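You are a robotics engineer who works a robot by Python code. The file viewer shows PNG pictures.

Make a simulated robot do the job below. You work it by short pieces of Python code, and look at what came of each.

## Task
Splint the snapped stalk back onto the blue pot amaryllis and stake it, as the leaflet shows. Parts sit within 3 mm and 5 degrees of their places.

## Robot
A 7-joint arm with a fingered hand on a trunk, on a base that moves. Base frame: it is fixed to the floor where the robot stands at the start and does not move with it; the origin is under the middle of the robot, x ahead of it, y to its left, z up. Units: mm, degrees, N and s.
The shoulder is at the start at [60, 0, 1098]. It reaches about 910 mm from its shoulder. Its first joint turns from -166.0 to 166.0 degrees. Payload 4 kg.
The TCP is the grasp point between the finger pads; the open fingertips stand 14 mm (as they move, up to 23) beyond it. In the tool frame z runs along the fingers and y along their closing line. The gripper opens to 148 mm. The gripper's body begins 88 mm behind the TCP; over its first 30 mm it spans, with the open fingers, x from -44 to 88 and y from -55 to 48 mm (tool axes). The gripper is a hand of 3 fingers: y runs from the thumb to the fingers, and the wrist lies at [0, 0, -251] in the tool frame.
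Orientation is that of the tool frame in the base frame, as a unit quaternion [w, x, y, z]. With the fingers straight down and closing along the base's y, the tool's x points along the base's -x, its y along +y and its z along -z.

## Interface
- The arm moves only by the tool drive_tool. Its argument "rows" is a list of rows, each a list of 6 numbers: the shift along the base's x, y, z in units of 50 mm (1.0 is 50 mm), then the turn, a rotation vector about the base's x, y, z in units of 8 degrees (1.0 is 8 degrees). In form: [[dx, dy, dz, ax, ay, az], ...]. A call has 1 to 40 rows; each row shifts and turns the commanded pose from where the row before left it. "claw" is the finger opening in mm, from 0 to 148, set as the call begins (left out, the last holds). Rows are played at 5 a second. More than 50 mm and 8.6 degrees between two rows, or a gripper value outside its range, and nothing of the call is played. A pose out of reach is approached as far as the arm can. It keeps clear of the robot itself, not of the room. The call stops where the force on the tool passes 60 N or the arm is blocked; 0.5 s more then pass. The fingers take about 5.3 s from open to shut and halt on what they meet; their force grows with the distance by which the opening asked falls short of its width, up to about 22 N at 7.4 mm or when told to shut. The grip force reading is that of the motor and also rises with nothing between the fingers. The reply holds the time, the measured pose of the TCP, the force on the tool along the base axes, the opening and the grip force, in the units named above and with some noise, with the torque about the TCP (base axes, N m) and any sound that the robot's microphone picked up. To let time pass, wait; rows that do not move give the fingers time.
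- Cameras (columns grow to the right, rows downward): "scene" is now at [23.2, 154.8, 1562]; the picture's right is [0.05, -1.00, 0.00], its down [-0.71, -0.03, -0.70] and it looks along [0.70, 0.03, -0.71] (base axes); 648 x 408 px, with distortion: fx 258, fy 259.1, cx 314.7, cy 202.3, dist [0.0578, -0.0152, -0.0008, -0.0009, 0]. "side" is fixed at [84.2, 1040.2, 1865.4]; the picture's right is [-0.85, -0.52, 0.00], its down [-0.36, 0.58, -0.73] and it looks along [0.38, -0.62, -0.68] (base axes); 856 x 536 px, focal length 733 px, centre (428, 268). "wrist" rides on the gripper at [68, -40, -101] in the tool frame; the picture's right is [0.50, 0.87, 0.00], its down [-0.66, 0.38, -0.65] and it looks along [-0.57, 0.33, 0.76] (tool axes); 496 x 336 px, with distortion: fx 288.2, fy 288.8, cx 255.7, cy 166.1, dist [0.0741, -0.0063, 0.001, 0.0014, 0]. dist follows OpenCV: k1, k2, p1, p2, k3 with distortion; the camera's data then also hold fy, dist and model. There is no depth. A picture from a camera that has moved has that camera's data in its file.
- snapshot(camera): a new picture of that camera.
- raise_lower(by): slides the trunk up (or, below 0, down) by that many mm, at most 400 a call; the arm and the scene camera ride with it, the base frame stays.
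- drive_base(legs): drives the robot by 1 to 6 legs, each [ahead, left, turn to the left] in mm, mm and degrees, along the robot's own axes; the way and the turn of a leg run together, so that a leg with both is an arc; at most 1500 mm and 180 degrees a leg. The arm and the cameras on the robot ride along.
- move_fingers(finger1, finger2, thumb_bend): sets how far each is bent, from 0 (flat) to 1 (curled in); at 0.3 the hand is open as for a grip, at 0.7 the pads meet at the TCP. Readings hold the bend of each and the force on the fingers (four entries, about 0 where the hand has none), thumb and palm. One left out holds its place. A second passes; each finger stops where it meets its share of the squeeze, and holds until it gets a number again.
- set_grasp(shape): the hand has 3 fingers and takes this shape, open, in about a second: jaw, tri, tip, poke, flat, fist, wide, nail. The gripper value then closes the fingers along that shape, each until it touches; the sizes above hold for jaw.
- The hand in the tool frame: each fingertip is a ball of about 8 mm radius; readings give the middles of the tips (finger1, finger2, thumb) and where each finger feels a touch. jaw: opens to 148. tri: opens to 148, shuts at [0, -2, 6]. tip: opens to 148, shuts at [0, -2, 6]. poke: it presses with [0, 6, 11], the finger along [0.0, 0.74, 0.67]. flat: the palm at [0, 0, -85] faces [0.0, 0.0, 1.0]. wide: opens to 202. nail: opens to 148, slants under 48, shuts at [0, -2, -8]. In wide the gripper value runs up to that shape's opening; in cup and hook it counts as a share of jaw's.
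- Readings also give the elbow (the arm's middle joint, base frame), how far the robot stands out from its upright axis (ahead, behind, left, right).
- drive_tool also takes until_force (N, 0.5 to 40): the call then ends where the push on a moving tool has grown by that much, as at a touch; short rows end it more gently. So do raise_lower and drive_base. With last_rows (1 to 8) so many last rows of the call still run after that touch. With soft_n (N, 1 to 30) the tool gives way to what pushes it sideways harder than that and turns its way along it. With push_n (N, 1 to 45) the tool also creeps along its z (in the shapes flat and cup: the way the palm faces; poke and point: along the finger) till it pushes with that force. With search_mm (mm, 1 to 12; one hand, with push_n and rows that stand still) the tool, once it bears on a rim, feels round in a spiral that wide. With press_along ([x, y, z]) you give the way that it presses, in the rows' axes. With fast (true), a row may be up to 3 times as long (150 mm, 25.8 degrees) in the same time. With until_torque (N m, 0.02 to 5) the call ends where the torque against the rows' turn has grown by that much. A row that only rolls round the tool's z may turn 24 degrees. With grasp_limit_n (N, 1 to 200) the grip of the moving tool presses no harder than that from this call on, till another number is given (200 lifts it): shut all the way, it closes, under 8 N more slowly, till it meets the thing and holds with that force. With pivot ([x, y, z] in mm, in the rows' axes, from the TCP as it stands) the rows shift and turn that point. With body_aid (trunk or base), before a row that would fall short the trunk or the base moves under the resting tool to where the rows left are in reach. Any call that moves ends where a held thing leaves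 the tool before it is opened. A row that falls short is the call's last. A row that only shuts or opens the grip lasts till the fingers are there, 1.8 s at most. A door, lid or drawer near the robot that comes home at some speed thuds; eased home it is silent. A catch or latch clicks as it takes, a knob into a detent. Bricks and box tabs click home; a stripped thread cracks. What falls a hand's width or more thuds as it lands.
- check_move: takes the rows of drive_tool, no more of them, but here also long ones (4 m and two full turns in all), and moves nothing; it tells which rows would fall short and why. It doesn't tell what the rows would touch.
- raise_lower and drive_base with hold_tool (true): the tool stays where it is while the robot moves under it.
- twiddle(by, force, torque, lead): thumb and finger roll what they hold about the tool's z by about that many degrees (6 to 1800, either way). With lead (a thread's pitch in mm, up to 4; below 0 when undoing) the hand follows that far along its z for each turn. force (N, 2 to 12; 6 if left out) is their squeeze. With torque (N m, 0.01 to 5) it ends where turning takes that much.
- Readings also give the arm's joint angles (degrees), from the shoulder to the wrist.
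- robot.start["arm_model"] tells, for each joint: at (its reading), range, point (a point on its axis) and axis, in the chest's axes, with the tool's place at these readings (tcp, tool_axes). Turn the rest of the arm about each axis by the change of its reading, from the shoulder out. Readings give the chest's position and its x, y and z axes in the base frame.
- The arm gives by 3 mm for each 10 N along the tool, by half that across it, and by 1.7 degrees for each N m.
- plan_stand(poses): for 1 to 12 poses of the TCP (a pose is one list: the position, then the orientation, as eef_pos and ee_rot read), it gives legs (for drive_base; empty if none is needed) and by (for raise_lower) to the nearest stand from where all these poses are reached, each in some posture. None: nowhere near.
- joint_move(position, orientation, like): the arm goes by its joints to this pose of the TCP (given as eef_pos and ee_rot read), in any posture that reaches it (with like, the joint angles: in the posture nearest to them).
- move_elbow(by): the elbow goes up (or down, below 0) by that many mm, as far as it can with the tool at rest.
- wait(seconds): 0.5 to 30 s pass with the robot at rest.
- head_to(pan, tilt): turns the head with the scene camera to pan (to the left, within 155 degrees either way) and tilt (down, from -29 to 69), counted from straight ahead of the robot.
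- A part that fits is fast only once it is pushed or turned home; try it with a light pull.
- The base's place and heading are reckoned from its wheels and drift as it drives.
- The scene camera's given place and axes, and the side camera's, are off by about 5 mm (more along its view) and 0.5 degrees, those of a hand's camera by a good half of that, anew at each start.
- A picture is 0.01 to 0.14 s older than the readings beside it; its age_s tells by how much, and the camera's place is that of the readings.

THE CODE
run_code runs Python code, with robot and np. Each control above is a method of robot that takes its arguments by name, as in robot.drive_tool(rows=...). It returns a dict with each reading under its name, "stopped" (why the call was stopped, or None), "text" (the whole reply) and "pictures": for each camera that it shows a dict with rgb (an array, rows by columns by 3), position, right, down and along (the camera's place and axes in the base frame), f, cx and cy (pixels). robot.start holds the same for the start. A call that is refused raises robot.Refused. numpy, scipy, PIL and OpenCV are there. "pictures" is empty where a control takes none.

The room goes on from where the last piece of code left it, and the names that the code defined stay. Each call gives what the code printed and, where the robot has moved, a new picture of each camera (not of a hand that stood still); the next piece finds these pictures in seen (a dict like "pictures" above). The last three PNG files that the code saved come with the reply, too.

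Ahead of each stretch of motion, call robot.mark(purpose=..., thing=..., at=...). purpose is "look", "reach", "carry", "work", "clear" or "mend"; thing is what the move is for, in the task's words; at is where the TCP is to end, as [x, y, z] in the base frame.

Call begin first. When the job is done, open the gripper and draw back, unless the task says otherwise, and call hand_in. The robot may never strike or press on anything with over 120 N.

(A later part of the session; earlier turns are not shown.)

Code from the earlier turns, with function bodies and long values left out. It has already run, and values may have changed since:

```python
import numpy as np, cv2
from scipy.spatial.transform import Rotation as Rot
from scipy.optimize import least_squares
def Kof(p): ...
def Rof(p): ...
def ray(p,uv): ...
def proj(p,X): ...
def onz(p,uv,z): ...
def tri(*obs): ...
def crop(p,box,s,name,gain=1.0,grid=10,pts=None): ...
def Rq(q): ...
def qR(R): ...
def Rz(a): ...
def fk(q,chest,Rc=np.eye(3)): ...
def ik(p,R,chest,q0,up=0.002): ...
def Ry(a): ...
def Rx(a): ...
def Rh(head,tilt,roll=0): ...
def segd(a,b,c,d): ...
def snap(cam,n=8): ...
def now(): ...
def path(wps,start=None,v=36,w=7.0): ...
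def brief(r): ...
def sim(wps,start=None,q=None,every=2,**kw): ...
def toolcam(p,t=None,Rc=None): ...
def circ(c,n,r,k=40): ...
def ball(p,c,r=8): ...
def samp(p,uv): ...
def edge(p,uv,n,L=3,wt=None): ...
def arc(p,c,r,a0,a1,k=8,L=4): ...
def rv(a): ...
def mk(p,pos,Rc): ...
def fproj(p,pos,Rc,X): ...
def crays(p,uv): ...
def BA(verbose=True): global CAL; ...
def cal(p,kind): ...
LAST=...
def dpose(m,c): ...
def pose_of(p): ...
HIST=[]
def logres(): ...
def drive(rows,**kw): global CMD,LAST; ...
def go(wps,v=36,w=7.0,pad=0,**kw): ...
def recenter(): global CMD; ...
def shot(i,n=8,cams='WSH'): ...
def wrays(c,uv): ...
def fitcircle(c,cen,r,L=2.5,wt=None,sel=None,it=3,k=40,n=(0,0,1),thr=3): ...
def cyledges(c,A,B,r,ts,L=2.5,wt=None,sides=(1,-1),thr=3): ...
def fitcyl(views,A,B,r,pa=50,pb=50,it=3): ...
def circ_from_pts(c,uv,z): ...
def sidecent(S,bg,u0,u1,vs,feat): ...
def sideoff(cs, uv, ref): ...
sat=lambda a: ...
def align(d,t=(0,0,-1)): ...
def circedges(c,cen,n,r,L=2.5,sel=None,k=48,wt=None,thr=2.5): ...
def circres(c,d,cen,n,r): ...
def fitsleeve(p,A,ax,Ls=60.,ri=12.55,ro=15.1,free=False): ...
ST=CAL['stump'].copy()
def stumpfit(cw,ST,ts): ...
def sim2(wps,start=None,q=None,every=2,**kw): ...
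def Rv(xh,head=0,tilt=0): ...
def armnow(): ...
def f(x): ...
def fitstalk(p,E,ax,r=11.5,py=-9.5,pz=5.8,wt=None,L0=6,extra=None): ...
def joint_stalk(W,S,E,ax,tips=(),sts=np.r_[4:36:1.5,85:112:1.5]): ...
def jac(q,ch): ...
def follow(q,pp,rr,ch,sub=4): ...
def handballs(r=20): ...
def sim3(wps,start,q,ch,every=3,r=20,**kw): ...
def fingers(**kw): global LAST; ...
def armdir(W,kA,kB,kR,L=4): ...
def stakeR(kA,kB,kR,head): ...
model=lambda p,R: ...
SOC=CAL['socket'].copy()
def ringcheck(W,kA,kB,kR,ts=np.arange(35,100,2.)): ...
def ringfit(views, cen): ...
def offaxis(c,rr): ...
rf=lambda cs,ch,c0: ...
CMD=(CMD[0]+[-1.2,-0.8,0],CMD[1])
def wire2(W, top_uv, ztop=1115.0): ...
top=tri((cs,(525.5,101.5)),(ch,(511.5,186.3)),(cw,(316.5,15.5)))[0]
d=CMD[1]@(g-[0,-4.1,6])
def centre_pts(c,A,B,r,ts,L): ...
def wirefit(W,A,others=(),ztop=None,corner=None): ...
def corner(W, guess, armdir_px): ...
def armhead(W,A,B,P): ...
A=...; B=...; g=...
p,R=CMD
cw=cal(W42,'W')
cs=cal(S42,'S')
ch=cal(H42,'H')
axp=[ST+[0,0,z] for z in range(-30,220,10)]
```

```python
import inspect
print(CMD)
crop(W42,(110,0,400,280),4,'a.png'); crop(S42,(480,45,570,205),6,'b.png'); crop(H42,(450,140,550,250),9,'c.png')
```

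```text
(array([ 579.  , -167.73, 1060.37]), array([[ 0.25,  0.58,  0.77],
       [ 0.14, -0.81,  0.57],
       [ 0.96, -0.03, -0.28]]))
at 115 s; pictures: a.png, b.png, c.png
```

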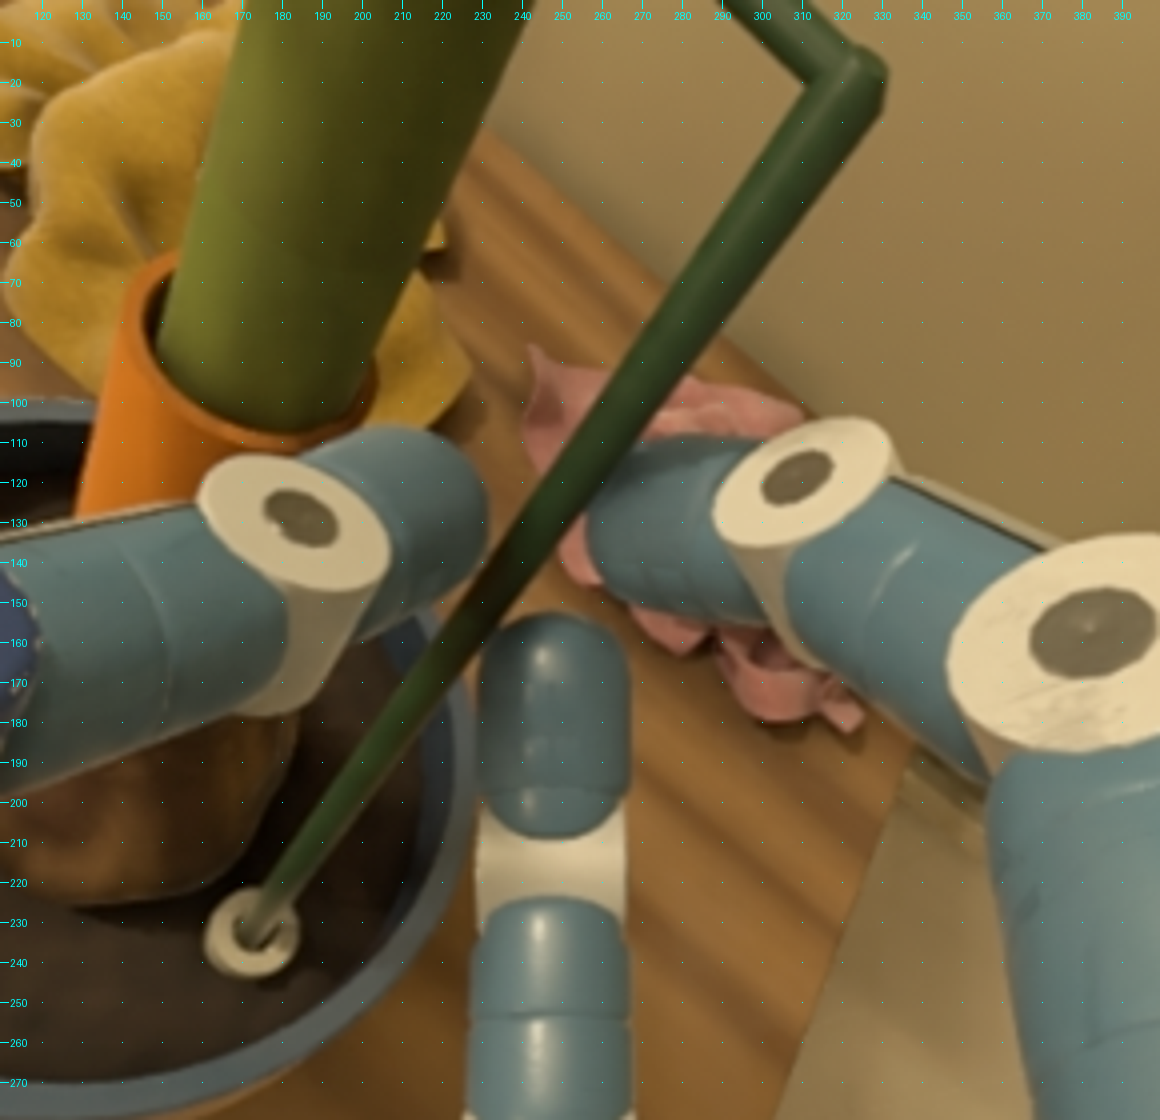

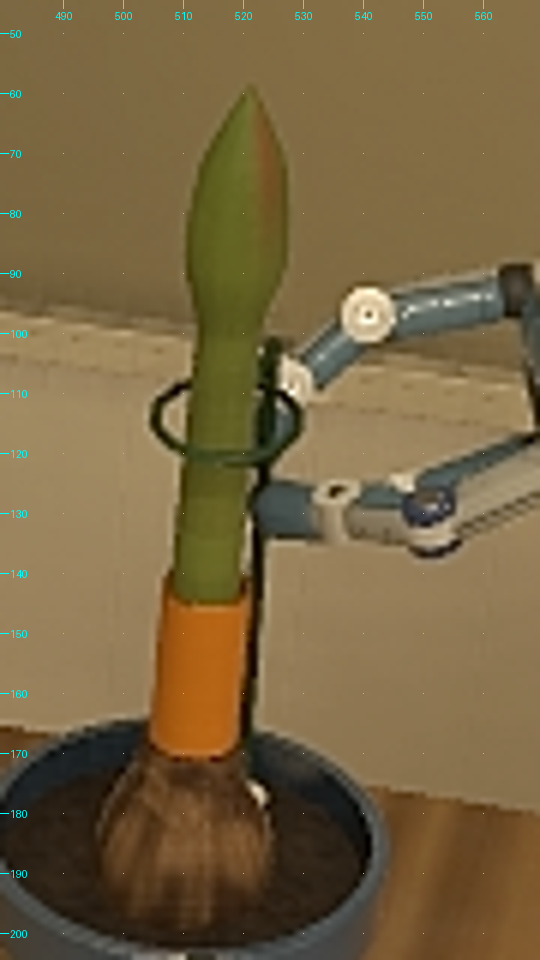

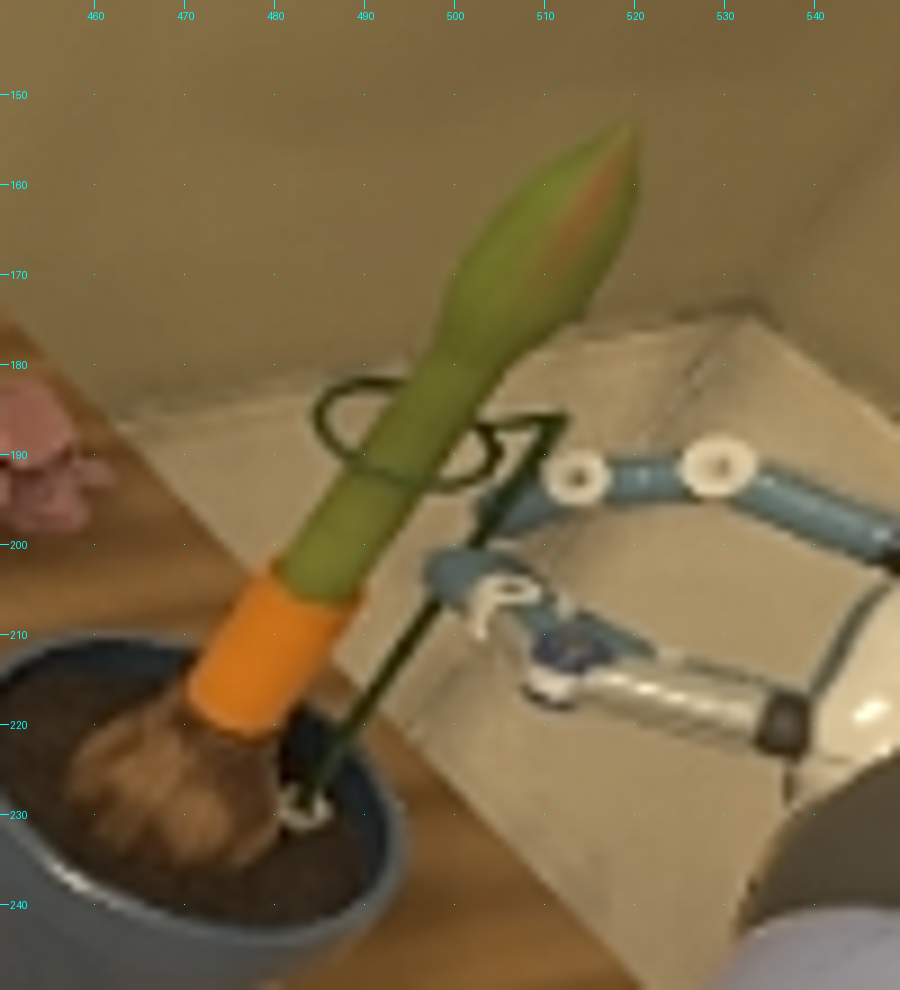

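```python
k,P=corner(W42,(321,20),(-.76,-.65)); cw=cal(W42,'W'); print(k,len(P))
A,B,g,so=wirefit(W42,onz(cw,k,1115.8),ztop=1115.8,corner=k); print('head',armhead(W42,A,B,P))
cs=cal(S42,'S');ch=cal(H42,'H')
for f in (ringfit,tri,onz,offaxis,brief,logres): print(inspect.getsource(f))
print(LAST['text'])
```

```text
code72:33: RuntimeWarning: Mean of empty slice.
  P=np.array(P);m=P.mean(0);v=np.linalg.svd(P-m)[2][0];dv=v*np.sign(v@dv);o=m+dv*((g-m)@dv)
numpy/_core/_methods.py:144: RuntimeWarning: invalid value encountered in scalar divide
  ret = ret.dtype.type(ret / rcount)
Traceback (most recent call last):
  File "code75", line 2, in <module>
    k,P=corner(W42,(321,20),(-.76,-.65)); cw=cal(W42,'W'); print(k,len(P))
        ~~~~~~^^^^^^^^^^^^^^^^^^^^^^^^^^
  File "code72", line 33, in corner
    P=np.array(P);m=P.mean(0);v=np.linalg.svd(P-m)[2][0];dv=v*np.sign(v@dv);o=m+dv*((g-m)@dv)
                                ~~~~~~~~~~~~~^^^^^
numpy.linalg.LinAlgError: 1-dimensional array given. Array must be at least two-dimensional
at 115 s; pictures: none, as the robot has not moved
```

```python
cw=cal(W42,'W');k=np.array([321.8,19.8])
cs=cal(S42,'S');ch=cal(H42,'H')
A,B,g,so=wirefit(W42,onz(cw,k,1115.8),ztop=1115.8,corner=k)
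P=np.array([[296.5,-0.5],[312,12.5],[321.8,19.8]]);print('head',armhead(W42,A,B,P))
print(LAST['text'])
print(proj(cs,A),proj(ch,A))
```

```text
top [ 584.86 -156.92 1115.81] top-socket [  2.36   8.6  186.54] mouth-socket [-0.16  0.62] socket [ 582.49 -165.52  929.27] tool [ 0.   -3.73  9.36] 43 [-0.3  1.   0.   1.1  0.7]
head 109.4822590325594
clock: 114.6
eef_pos: [578.5, -167.9, 1060.5]
ee_rot: [-0.194, 0.765, 0.238, 0.566]
contact_force: [0.3, -0.5, -0.3]
mean force: [-0.18, -0.06, -0.24]
ft_torque: [0.02, -0.02, 0.0]
grip_width: 10.6
grip_force: 0.1
shape: fingers
bend: [0.67, 0.67, 0.65]
finger forces: [0.1, 0.0, 0.0, 0.1, 0.1, 0.0]
fingertips: [[12.0, 6.4, 6.2], [-12.3, 7.2, 6.3], [0.2, -16.6, 5.3]]
joint angles: [44.4, 65.4, -28.8, 59.6, 96.1, 97.9, -31.3]
elbow: [280.0, -32.1, 1259.8]
trunk travel left (down, up): [-583.0, 7.0]
robot x, y, heading: [1.1, 210.3, -0.1]
stands out: [600.0, 289.0, 332.0, 578.0]
chest position: [3.8, 208.9, 1147.1]
chest axes: [[1.0, -0.0026, -0.0001], [0.0026, 1.0, 0.0001], [0.0001, -0.0001, 1.0]]
head pan, tilt: [2.6, 45.6]
[[525.02 101.71]] [[511.5 185.7]]
at 115 s; pictures: none, as the robot has not moved
```

```python
c0,e=tri((cs,np.array([517.2,114.2])),(ch,np.array([494.7,187.7])));print(c0,e)
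c0[2]=1114
for i in range(2):
    x,n=rf(cs,ch,c0);print(x,n);c0=x[:3]
v=c0-A;print('head',np.degrees(np.arctan2(v[1],v[0])),np.linalg.norm(v),'ring-ST',c0-ST)
X=circ(c0,[0,0,1],x[3],60)
crop(S42,(495,85,545,135),16,'b.png',pts=np.r_[proj(cs,X),proj(cs,A)]); crop(H42,(475,165,525,210),16,'c.png',pts=np.r_[proj(ch,X),proj(ch,A)])
pts=[]
up=(A-B)/np.linalg.norm(A-B)
for h in (88,98,108):
    d=np.array([np.cos(np.radians(h)),np.sin(np.radians(h)),0]);d-=up*(d@up)
    pts+=list(proj(cw,np.array([A+d*t for t in np.arange(0,20,1.)])))
crop(W42,(275,0,345,50),14,'a.png',pts=pts)
```

```text
[ 579.97 -112.96 1111.9 ] [array([0. , 0.1]), array([ 0., -0.])]
[ 578.47 -111.14 1113.39   23.25] [15, 31]
[ 578.76 -111.5  1112.9    23.25] [14, 30]
head 97.64628679689214 45.929802312700076 ring-ST [-5.21  6.39 93.41]
at 115 s; pictures: b.png, c.png, a.png
```

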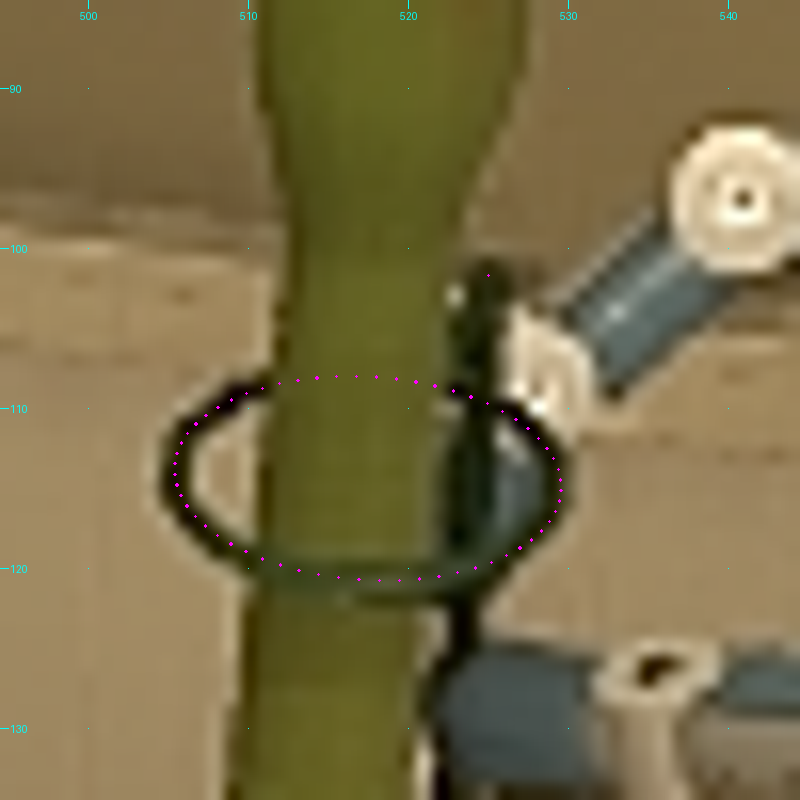

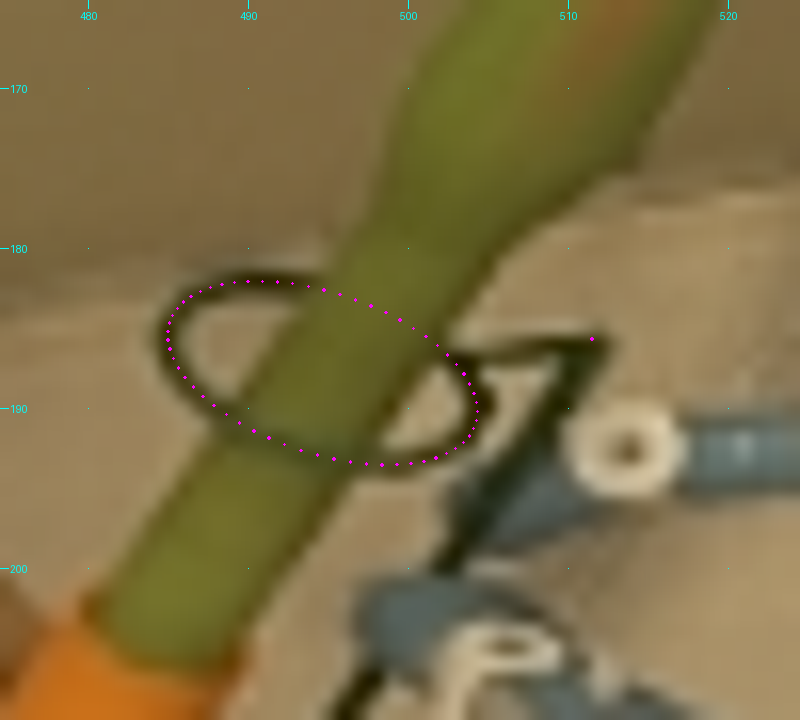

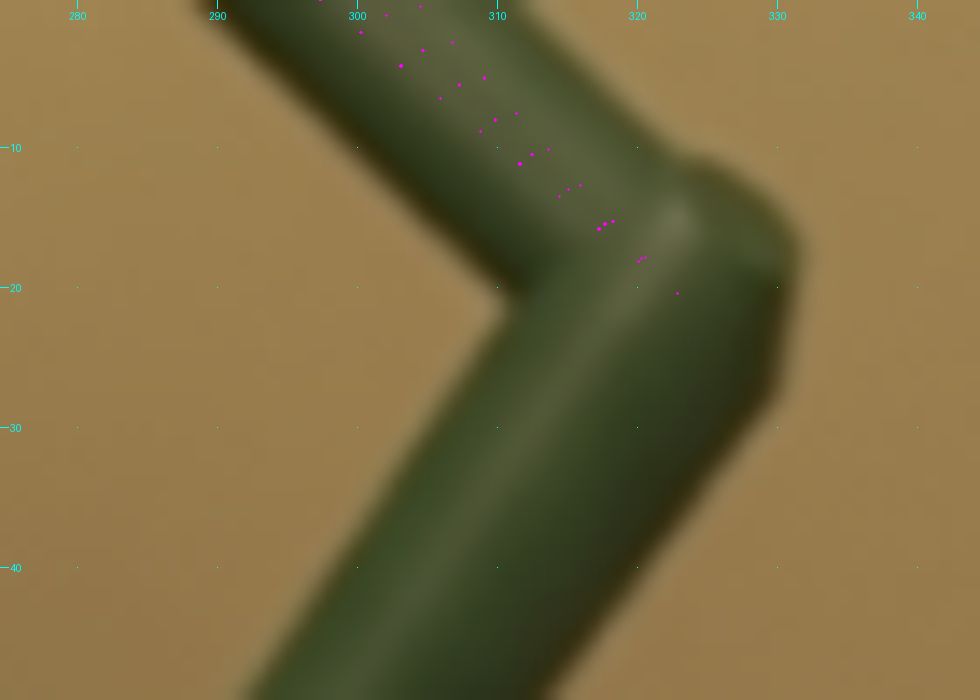

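```python
p,R=CMD
d=R@np.array([0,g[1]+3.8,g[2]-6.3]); d=d-up*d[2]/up[2]
print(d)
robot.mark(purpose='mend',thing='ring stake',at=[float(x) for x in p+d])
drive([list(d/50)+[0,0,0],[0]*6])
shot(43)
cw=cal(W43,'W');k0=proj(cw,A)[0];print(k0)
crop(W43,(110,0,400,280),4,'a.png',pts=[k0])
```

```text
[2.42 1.71 0.  ]
stop: None
  clock 115.2;  eef_pos [581.7, -165.8, 1061.0];  contact_force [-0.7, -0.2, 0.8];  ft_torque [-0.01, 0.02, 0.0];  grip_width 11.1;  grip_force 0.0;  bend [0.67, 0.67, 0.65];  finger forces [0.0, 0.0, 0.0, 0.0, 0.0, 0.0];  fingertips [[12.0, 6.4, 6.2], [-12.3, 7.2, 6.3], [0.3, -16.6, 5.5]];  joint angles [44.2, 65.4, -28.7, 59.5, 96.2, 97.6, -31.2];  elbow [277.3, -29.5, 1257.8];  joints allow a turn about the tool's z of [200.0, -140.0];  chest position [3.9, 208.8, 1147.1];
CMD [ 581.43 -166.02 1060.37] res [ 0.11  0.25 -0.01  0.01  0.13 -0.03] [ 0.27  0.22  0.63 -0.03  0.03  0.01]
[322.56  26.43]
at 115 s; pictures: scene, wrist, side, a.png
```

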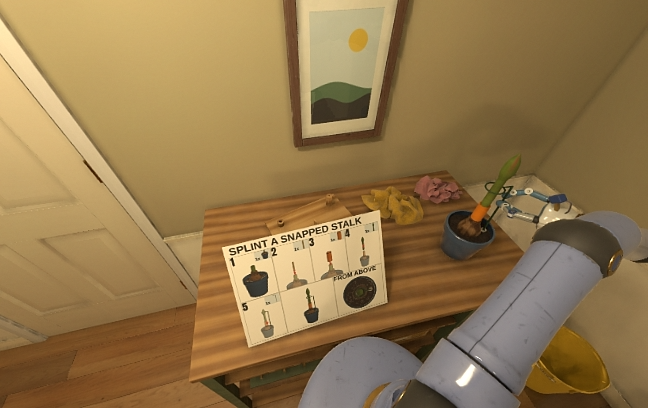

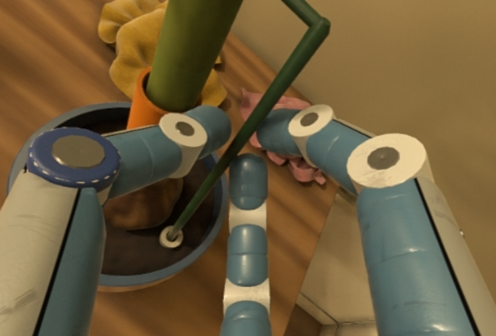

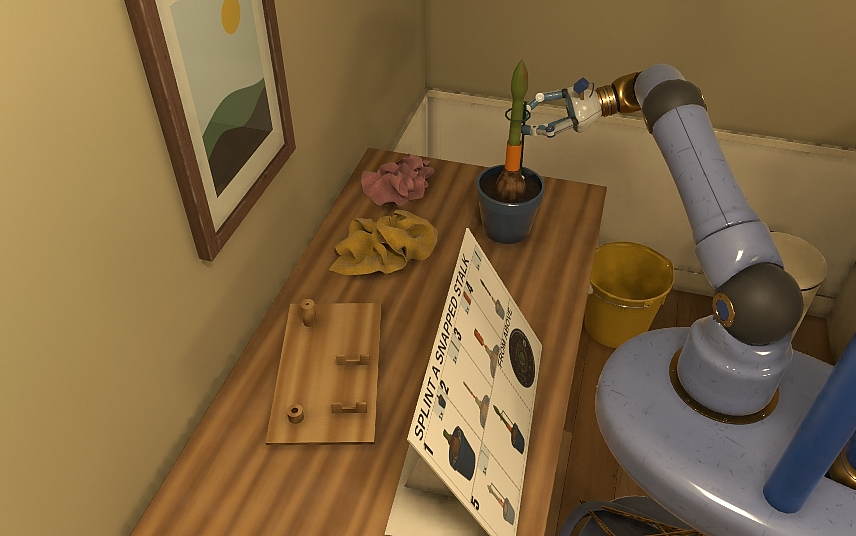

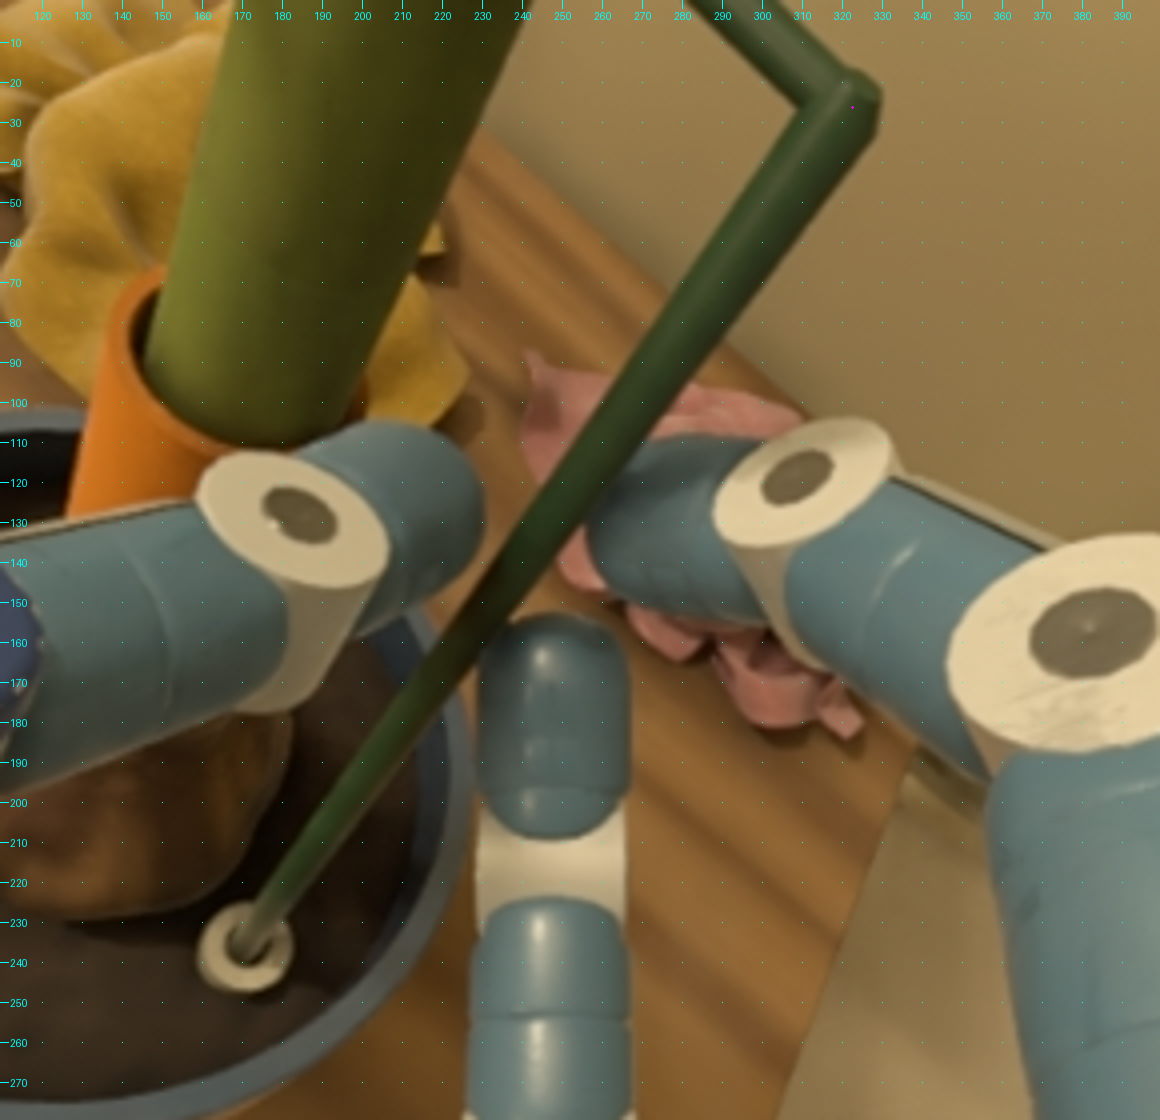

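```python
def corner2(W,guess,armdir_px,hws=(8.0,7.5)):
    c=cal(W,'T');g=np.array(guess,float);lines=[]
    for dv,ss,hw in [(np.array([247,129.])-g,np.arange(20,75,2.),hws[0]),(np.array(armdir_px,float),np.arange(12,70,1.),hws[1])]:
        dv=dv/np.linalg.norm(dv);E=[]
        for sg in (1,-1):
            d_=dv.copy();n=sg*np.array([-d_[1],d_[0]]);o=g+n*hw
            for L in (4,2,1.5):
                n=sg*np.array([-d_[1],d_[0]]);P=[]
                for s_ in ss:
                    q=o+d_*s_
                    if q[1]<2.5:continue
                    e1,g1=edge(c,q,n,L)
                    if g1>3:P.append(e1)
                P=np.array(P);m=P.mean(0);v=np.linalg.svd(P-m)[2][0];d_=v*np.sign(v@dv);o=m+d_*((g-m)@d_)
            E.append((o,d_,P))
        o=(E[0][0]+E[1][0])/2;d_=E[0][1]+E[1][1];d_/=np.linalg.norm(d_);lines.append((o,d_,np.r_[E[0][2],E[1][2]]))
    t=np.linalg.solve(np.c_[lines[0][1],-lines[1][1]],lines[1][0]-lines[0][0]);k=lines[0][0]+t[0]*lines[0][1]
    return k,np.array([k+lines[1][1]*s for s in (5,15,25)]),np.r_[lines[0][2],lines[1][2]]
def meas(W,guess,ad=(-.72,-.69),ztop=1115.8):
    k,P,E=corner2(W,guess,ad);cw=cal(W,'W');A,B,g,so=wirefit(W,onz(cw,k,ztop),ztop=ztop,corner=k);h=armhead(W,A,B,P);print('corner',k,'head',h);return A,B,g,so,h,E
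r38=meas(W38,(333.5,39.2),(-.66,-.75))
r42=meas(W42,(321.8,19.8))
r43=meas(W43,(321,25.5))
crop(W43,(265,0,345,90),10,'a.png',pts=r43[-1])
```

```text
top [ 582.77 -165.43 1115.81] top-socket [  1.44  -0.17 186.54] mouth-socket [-0.01  0.01] socket [ 581.33 -165.26  929.27] tool [ 0.   -1.33  6.7 ] 38 [-0.   0.   0.  -0.1 -0.1]
corner [333.42  39.19] head 88.24035342598722
top [ 584.27 -157.13 1115.81] top-socket [  1.78   8.39 186.54] mouth-socket [-0.16  0.65] socket [ 582.49 -165.52  929.27] tool [-0.   -3.86  8.94] 43 [-0.3  1.1  0.  -0.2 -0.1]
corner [322.55  21.43] head 97.23911951239188
top [ 583.82 -156.95 1115.81] top-socket [  1.58   8.33 186.54] mouth-socket [-0.16  0.72] socket [ 582.23 -165.29  929.27] tool [-0.   -4.35  5.68] 43 [-0.3  1.2  0.  -0.1 -0. ]
corner [320.83  27.17] head 97.675150977524
at 115 s; pictures: a.png
```

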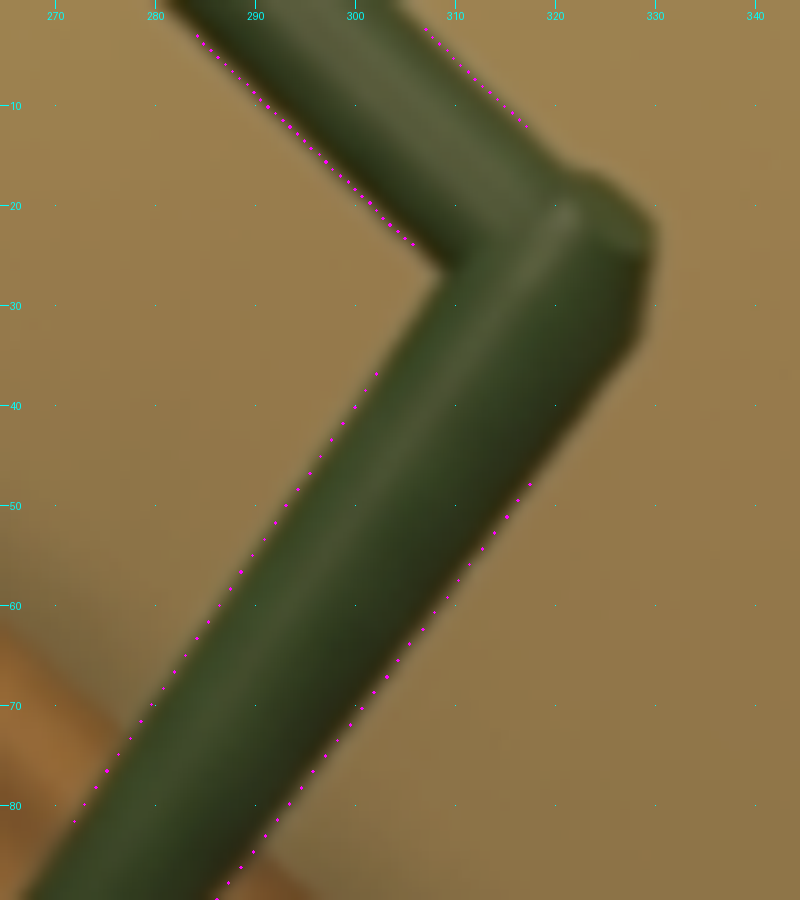

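```python
fingers(thumb_bend=0.70)
shot(44)
crop(W44,(110,0,400,280),4,'a.png'); crop(S44,(480,45,570,205),6,'b.png'); crop(H44,(450,140,550,250),9,'c.png')
```

```text
stop: None
  clock 116.5;  eef_pos [581.5, -165.9, 1061.1];  contact_force [-0.2, 1.3, -0.4];  mean force [-0.09, -0.08, 0.32];  ft_torque [-0.03, 0.0, -0.03];  grip_width 5.9;  grip_force 7.1;  bend [0.66, 0.66, 0.7];  finger forces [2.8, 4.6, 0.1, 0.1, 6.9, 0.0];  fingertips [[11.7, 9.3, 6.0], [-12.3, 9.0, 7.7], [0.4, -8.0, 7.0]];  touch [[10.6, 3.3, 4.9], [-11.8, 3.3, 8.6], [0.1, -3.1, 7.2]];  joint angles [44.2, 65.4, -28.7, 59.5, 96.2, 97.6, -31.2];  elbow [277.3, -29.5, 1257.8];  chest position [3.8, 208.9, 1147.1];
CMD [ 581.43 -166.02 1060.37] res [-0.08  0.18  0.08 -0.02  0.13 -0.05] [ 0.07  0.12  0.73 -0.17  0.15 -0.06]
at 116 s; pictures: scene, wrist, side, a.png, b.png, c.png
```

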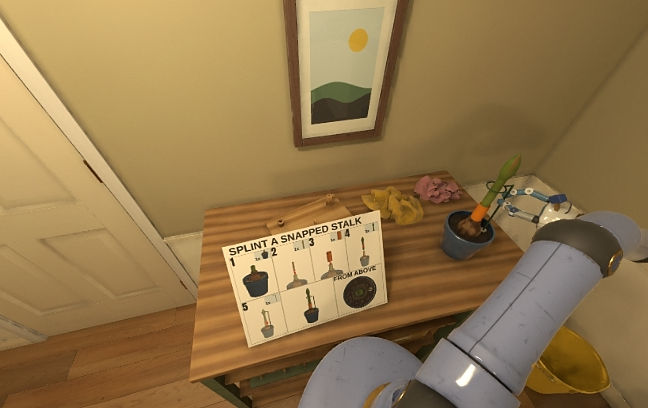

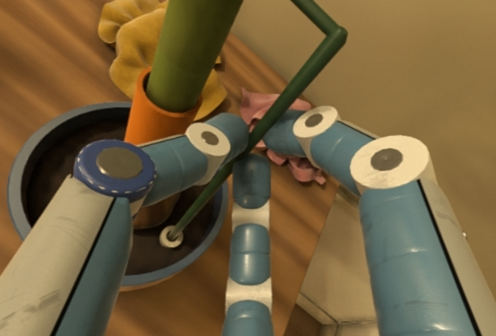

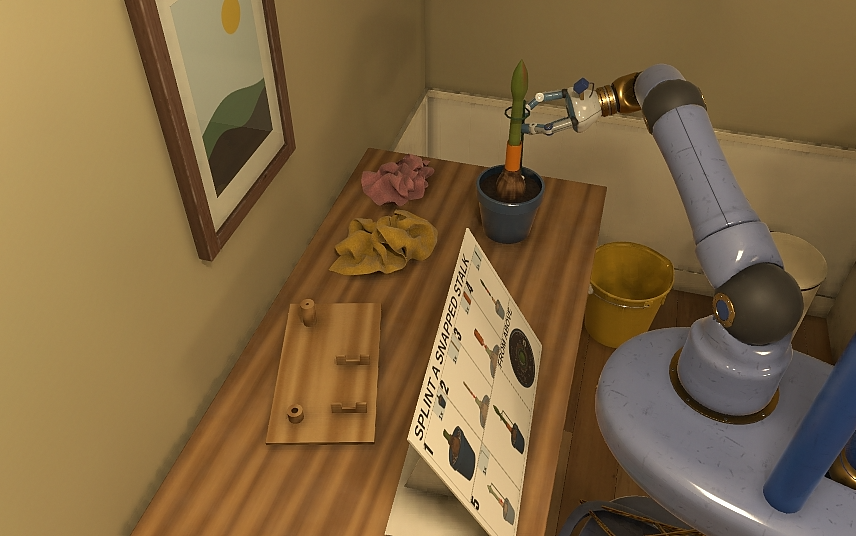

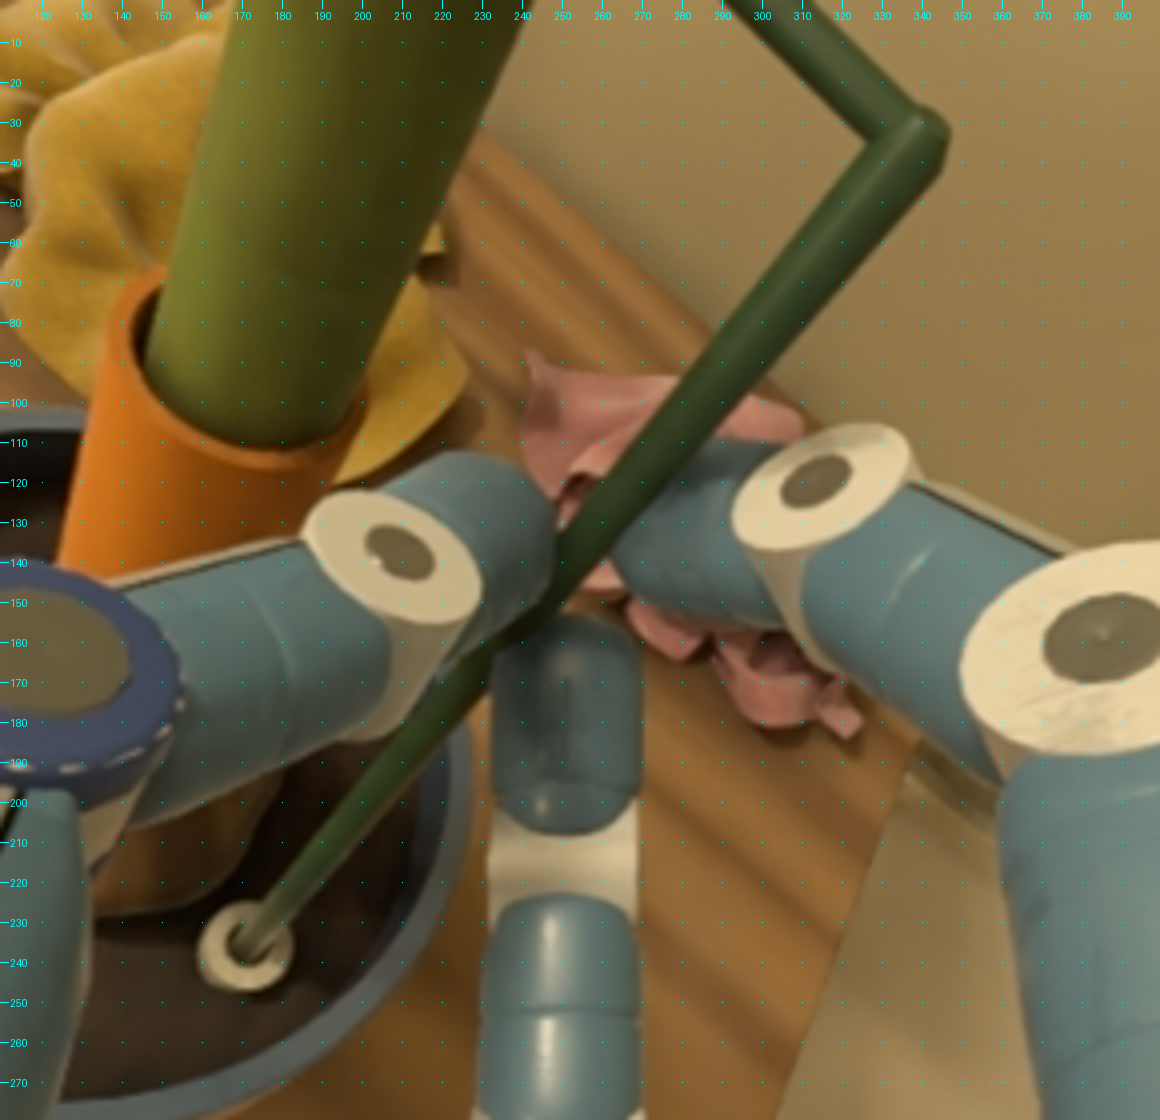

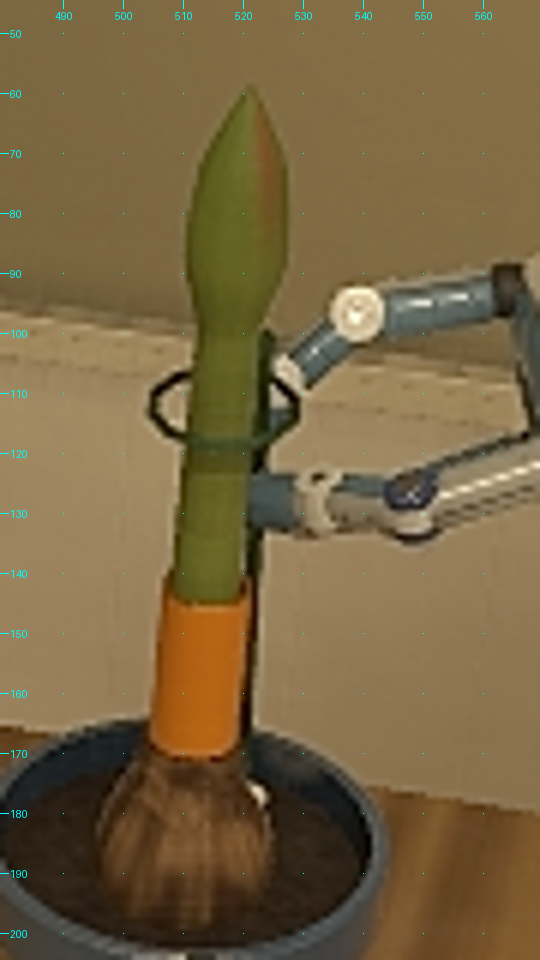

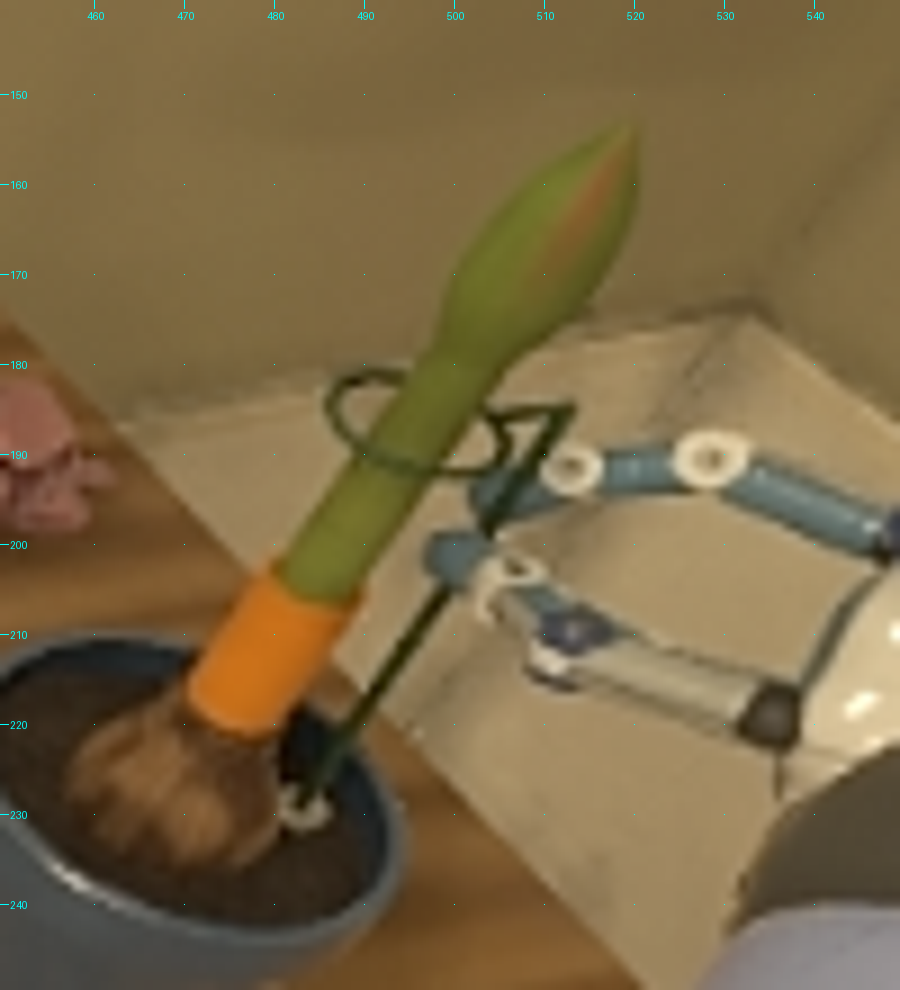

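```python
r44=meas(W44,(337,36))
cs=cal(S44,'S');ch=cal(H44,'H')
c0,e=tri((cs,np.array([516.7,112.3])),(ch,np.array([495.6,186.5])));print(c0,e)
c0[2]=1115
for i in range(2):
    x,n=rf(cs,ch,c0);print(x,n);c0=x[:3]
A=r44[0];v=c0-A;print('head',np.degrees(np.arctan2(v[1],v[0])),np.linalg.norm(v),'ring-ST',c0-ST)
print(tri((cs,np.array([524.2,100.0])),(ch,np.array([512.3,185.0]))), proj(cs,A),proj(ch,A))
print(ST,SOC)
```

```text
top [ 587.53 -161.29 1115.81] top-socket [  5.18   3.91 186.55] mouth-socket [-0.03  0.04] socket [ 582.35 -165.2   929.27] tool [ 0.   -0.19  5.98] 41 [-0.   0.1  0.  -2.5 -1.1]
corner [339.87  37.78] head 98.73366200298213
[ 582.38 -115.23 1114.2 ] [array([0., 0.]), array([ 0., -0.])]
[ 581.66 -115.58 1114.2    23.25] [16, 29]
[ 581.89 -115.79 1114.     23.2 ] [15, 30]
head 97.06833814754839 45.88916172242397 ring-ST [-2.08  2.1  94.52]
(array([ 588.58, -161.11, 1115.79]), [array([0. , 0.3]), array([ 0.1, -0.2])]) [[524.76 100.37]] [[512.69 185.07]]
[ 583.97 -117.89 1019.49] [ 582.46 -165.    929.27]
at 116 s; pictures: none, as the robot has not moved
```

```python
src=inspect.getsource(corner2).replace("hws=(8.0,7.5)","hws=(8.0,7.5)").replace("np.array([247,129.])","np.array(WPX,float)")
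exec(src);WPX=(258,128)
r44=meas(W44,(337,36));A,B,g,so,h,_=r44
p,R=CMD;u=(A-B)/np.linalg.norm(A-B);G=p+R@g
print('u',u,'G',G,'in tool',R.T@u)
hd=lambda a:np.array([np.cos(np.radians(a)),np.sin(np.radians(a)),0])
ut=np.array([0,0,1.])-np.tan(np.radians(2.5))*hd(88);ut/=np.linalg.norm(ut)
def arc(a,b):
    c=np.cross(a,b);return Rot.from_rotvec(c/np.linalg.norm(c)*np.arctan2(np.linalg.norm(c),a@b)).as_matrix()
Q=arc(np.array([0,0,1.]),ut)@rv(np.array([0,0,88.2-97.9]))@arc(u,np.array([0,0,1.]))
Rn=Q@R;Gn=np.array([so[0]+.1,so[1]+.2,G[2]+3]);pn=Gn-Rn@g
print(pn,Rn,Rot.from_matrix(Q).as_rotvec(degrees=True))
rows,pp,rr=path([(p+[0,0,2.5],R),(pn,Rn)],CMD,3,3.0);print(np.round(rows,3))
print(robot.check_move(rows=[[float(x) for x in r] for r in rows])['text'])
```

```text
top [ 588.09 -161.12 1115.82] top-socket [  5.74   4.08 186.55] mouth-socket [-0.03  0.04] socket [ 582.35 -165.2   929.27] tool [ 0.   -0.06  6.37] 41 [-0.   0.1  0.  -0.2 -0.1]
corner [338.02  35.96] head 98.75570102005075
u [0.03 0.02 1.  ] G [ 586.32 -162.36 1058.57] in tool [ 0.97 -0.03 -0.25]
[ 576.95 -167.88 1063.01] [[ 0.23  0.44  0.87]
 [ 0.04 -0.9   0.44]
 [ 0.97 -0.07 -0.23]] [ 3.59 -1.75 -9.74]
[[ 0.    0.    0.02  0.    0.    0.  ]
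 [-0.   -0.    0.03  0.   -0.   -0.01]
 [-0.02 -0.01  0.    0.11 -0.05 -0.3 ]
 [-0.02 -0.01  0.    0.11 -0.05 -0.3 ]
 [-0.02 -0.01  0.    0.11 -0.05 -0.3 ]
 [-0.01 -0.01  0.    0.07 -0.04 -0.2 ]
 [-0.01 -0.    0.    0.04 -0.02 -0.1 ]]
every row is in reach
fingertips at the last pose, as now bent (base frame): [[589.0, -173.0, 1073.0], [584.0, -173.0, 1050.0], [580.0, -157.0, 1063.0]]
at 116 s; pictures: scene, wrist, side
```

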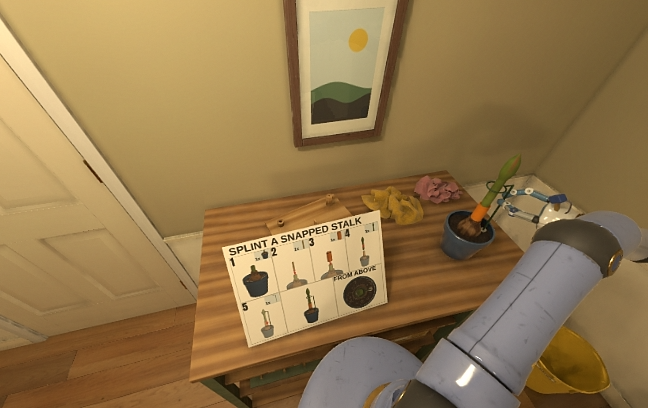

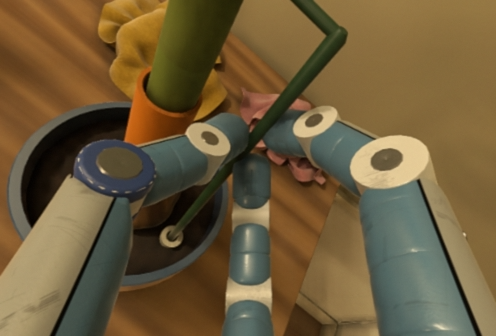

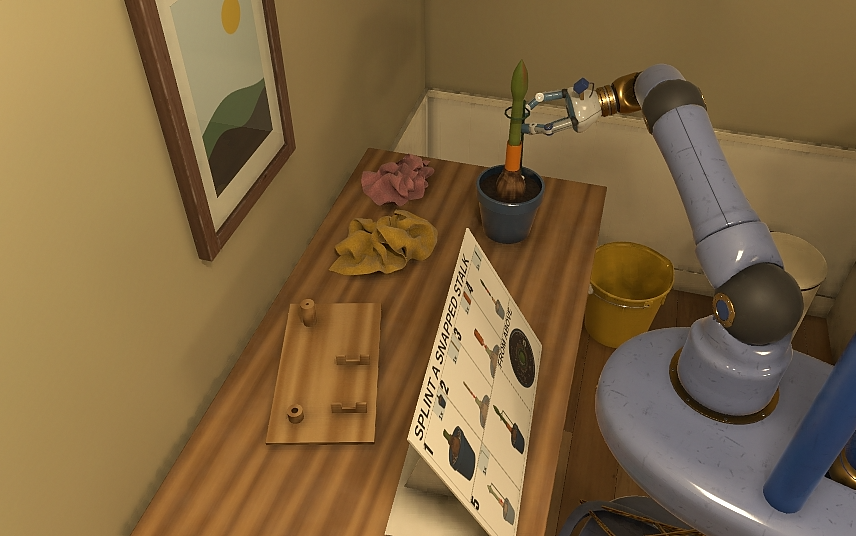

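```python
Q=arc(np.array([0,0,1.]),ut)@rv(np.array([0,0,88.1-98.3]))@arc(u,np.array([0,0,1.]))
Rn=Q@R;pn=Gn-Rn@g
robot.mark(purpose='mend',thing='ring stake',at=[float(x) for x in pn-[0,0,3]])
go([(p+[0,0,2.5],R),(pn,Rn)],v=3,w=3.0,pad=1)
shot(45)
crop(W45,(110,0,400,280),4,'a.png'); crop(S45,(480,45,570,205),6,'b.png'); crop(H45,(450,140,550,250),9,'c.png')
```

```text
stop: None
  clock 118.3;  eef_pos [576.8, -167.2, 1063.7];  contact_force [-0.4, -0.4, -0.8];  ft_torque [-0.04, 0.01, -0.04];  grip_width 5.7;  grip_force 7.5;  bend [0.67, 0.67, 0.7];  finger forces [2.7, 5.2, 0.1, 0.1, 7.2, 0.1];  fingertips [[12.1, 6.0, 5.9], [-11.1, 7.2, 6.6], [0.1, -10.3, 6.4]];  touch [[11.5, 0.3, 3.8], [-11.5, 0.4, 7.9], [-0.4, -4.9, 5.8]];  joint angles [42.4, 59.2, -27.4, 75.3, 101.5, 92.1, -35.7];  elbow [279.3, -12.6, 1294.2];  joints allow a turn about the tool's z of [200.0, -140.0];  chest position [3.8, 208.9, 1147.1];
CMD [ 576.92 -167.83 1063.01] res [ 1.63  1.81  0.33 -0.1  -0.07 -0.01] [-0.12  0.63  0.69 -0.25  0.04  0.15]
at 118 s; pictures: scene, wrist, side, a.png, b.png, c.png
```

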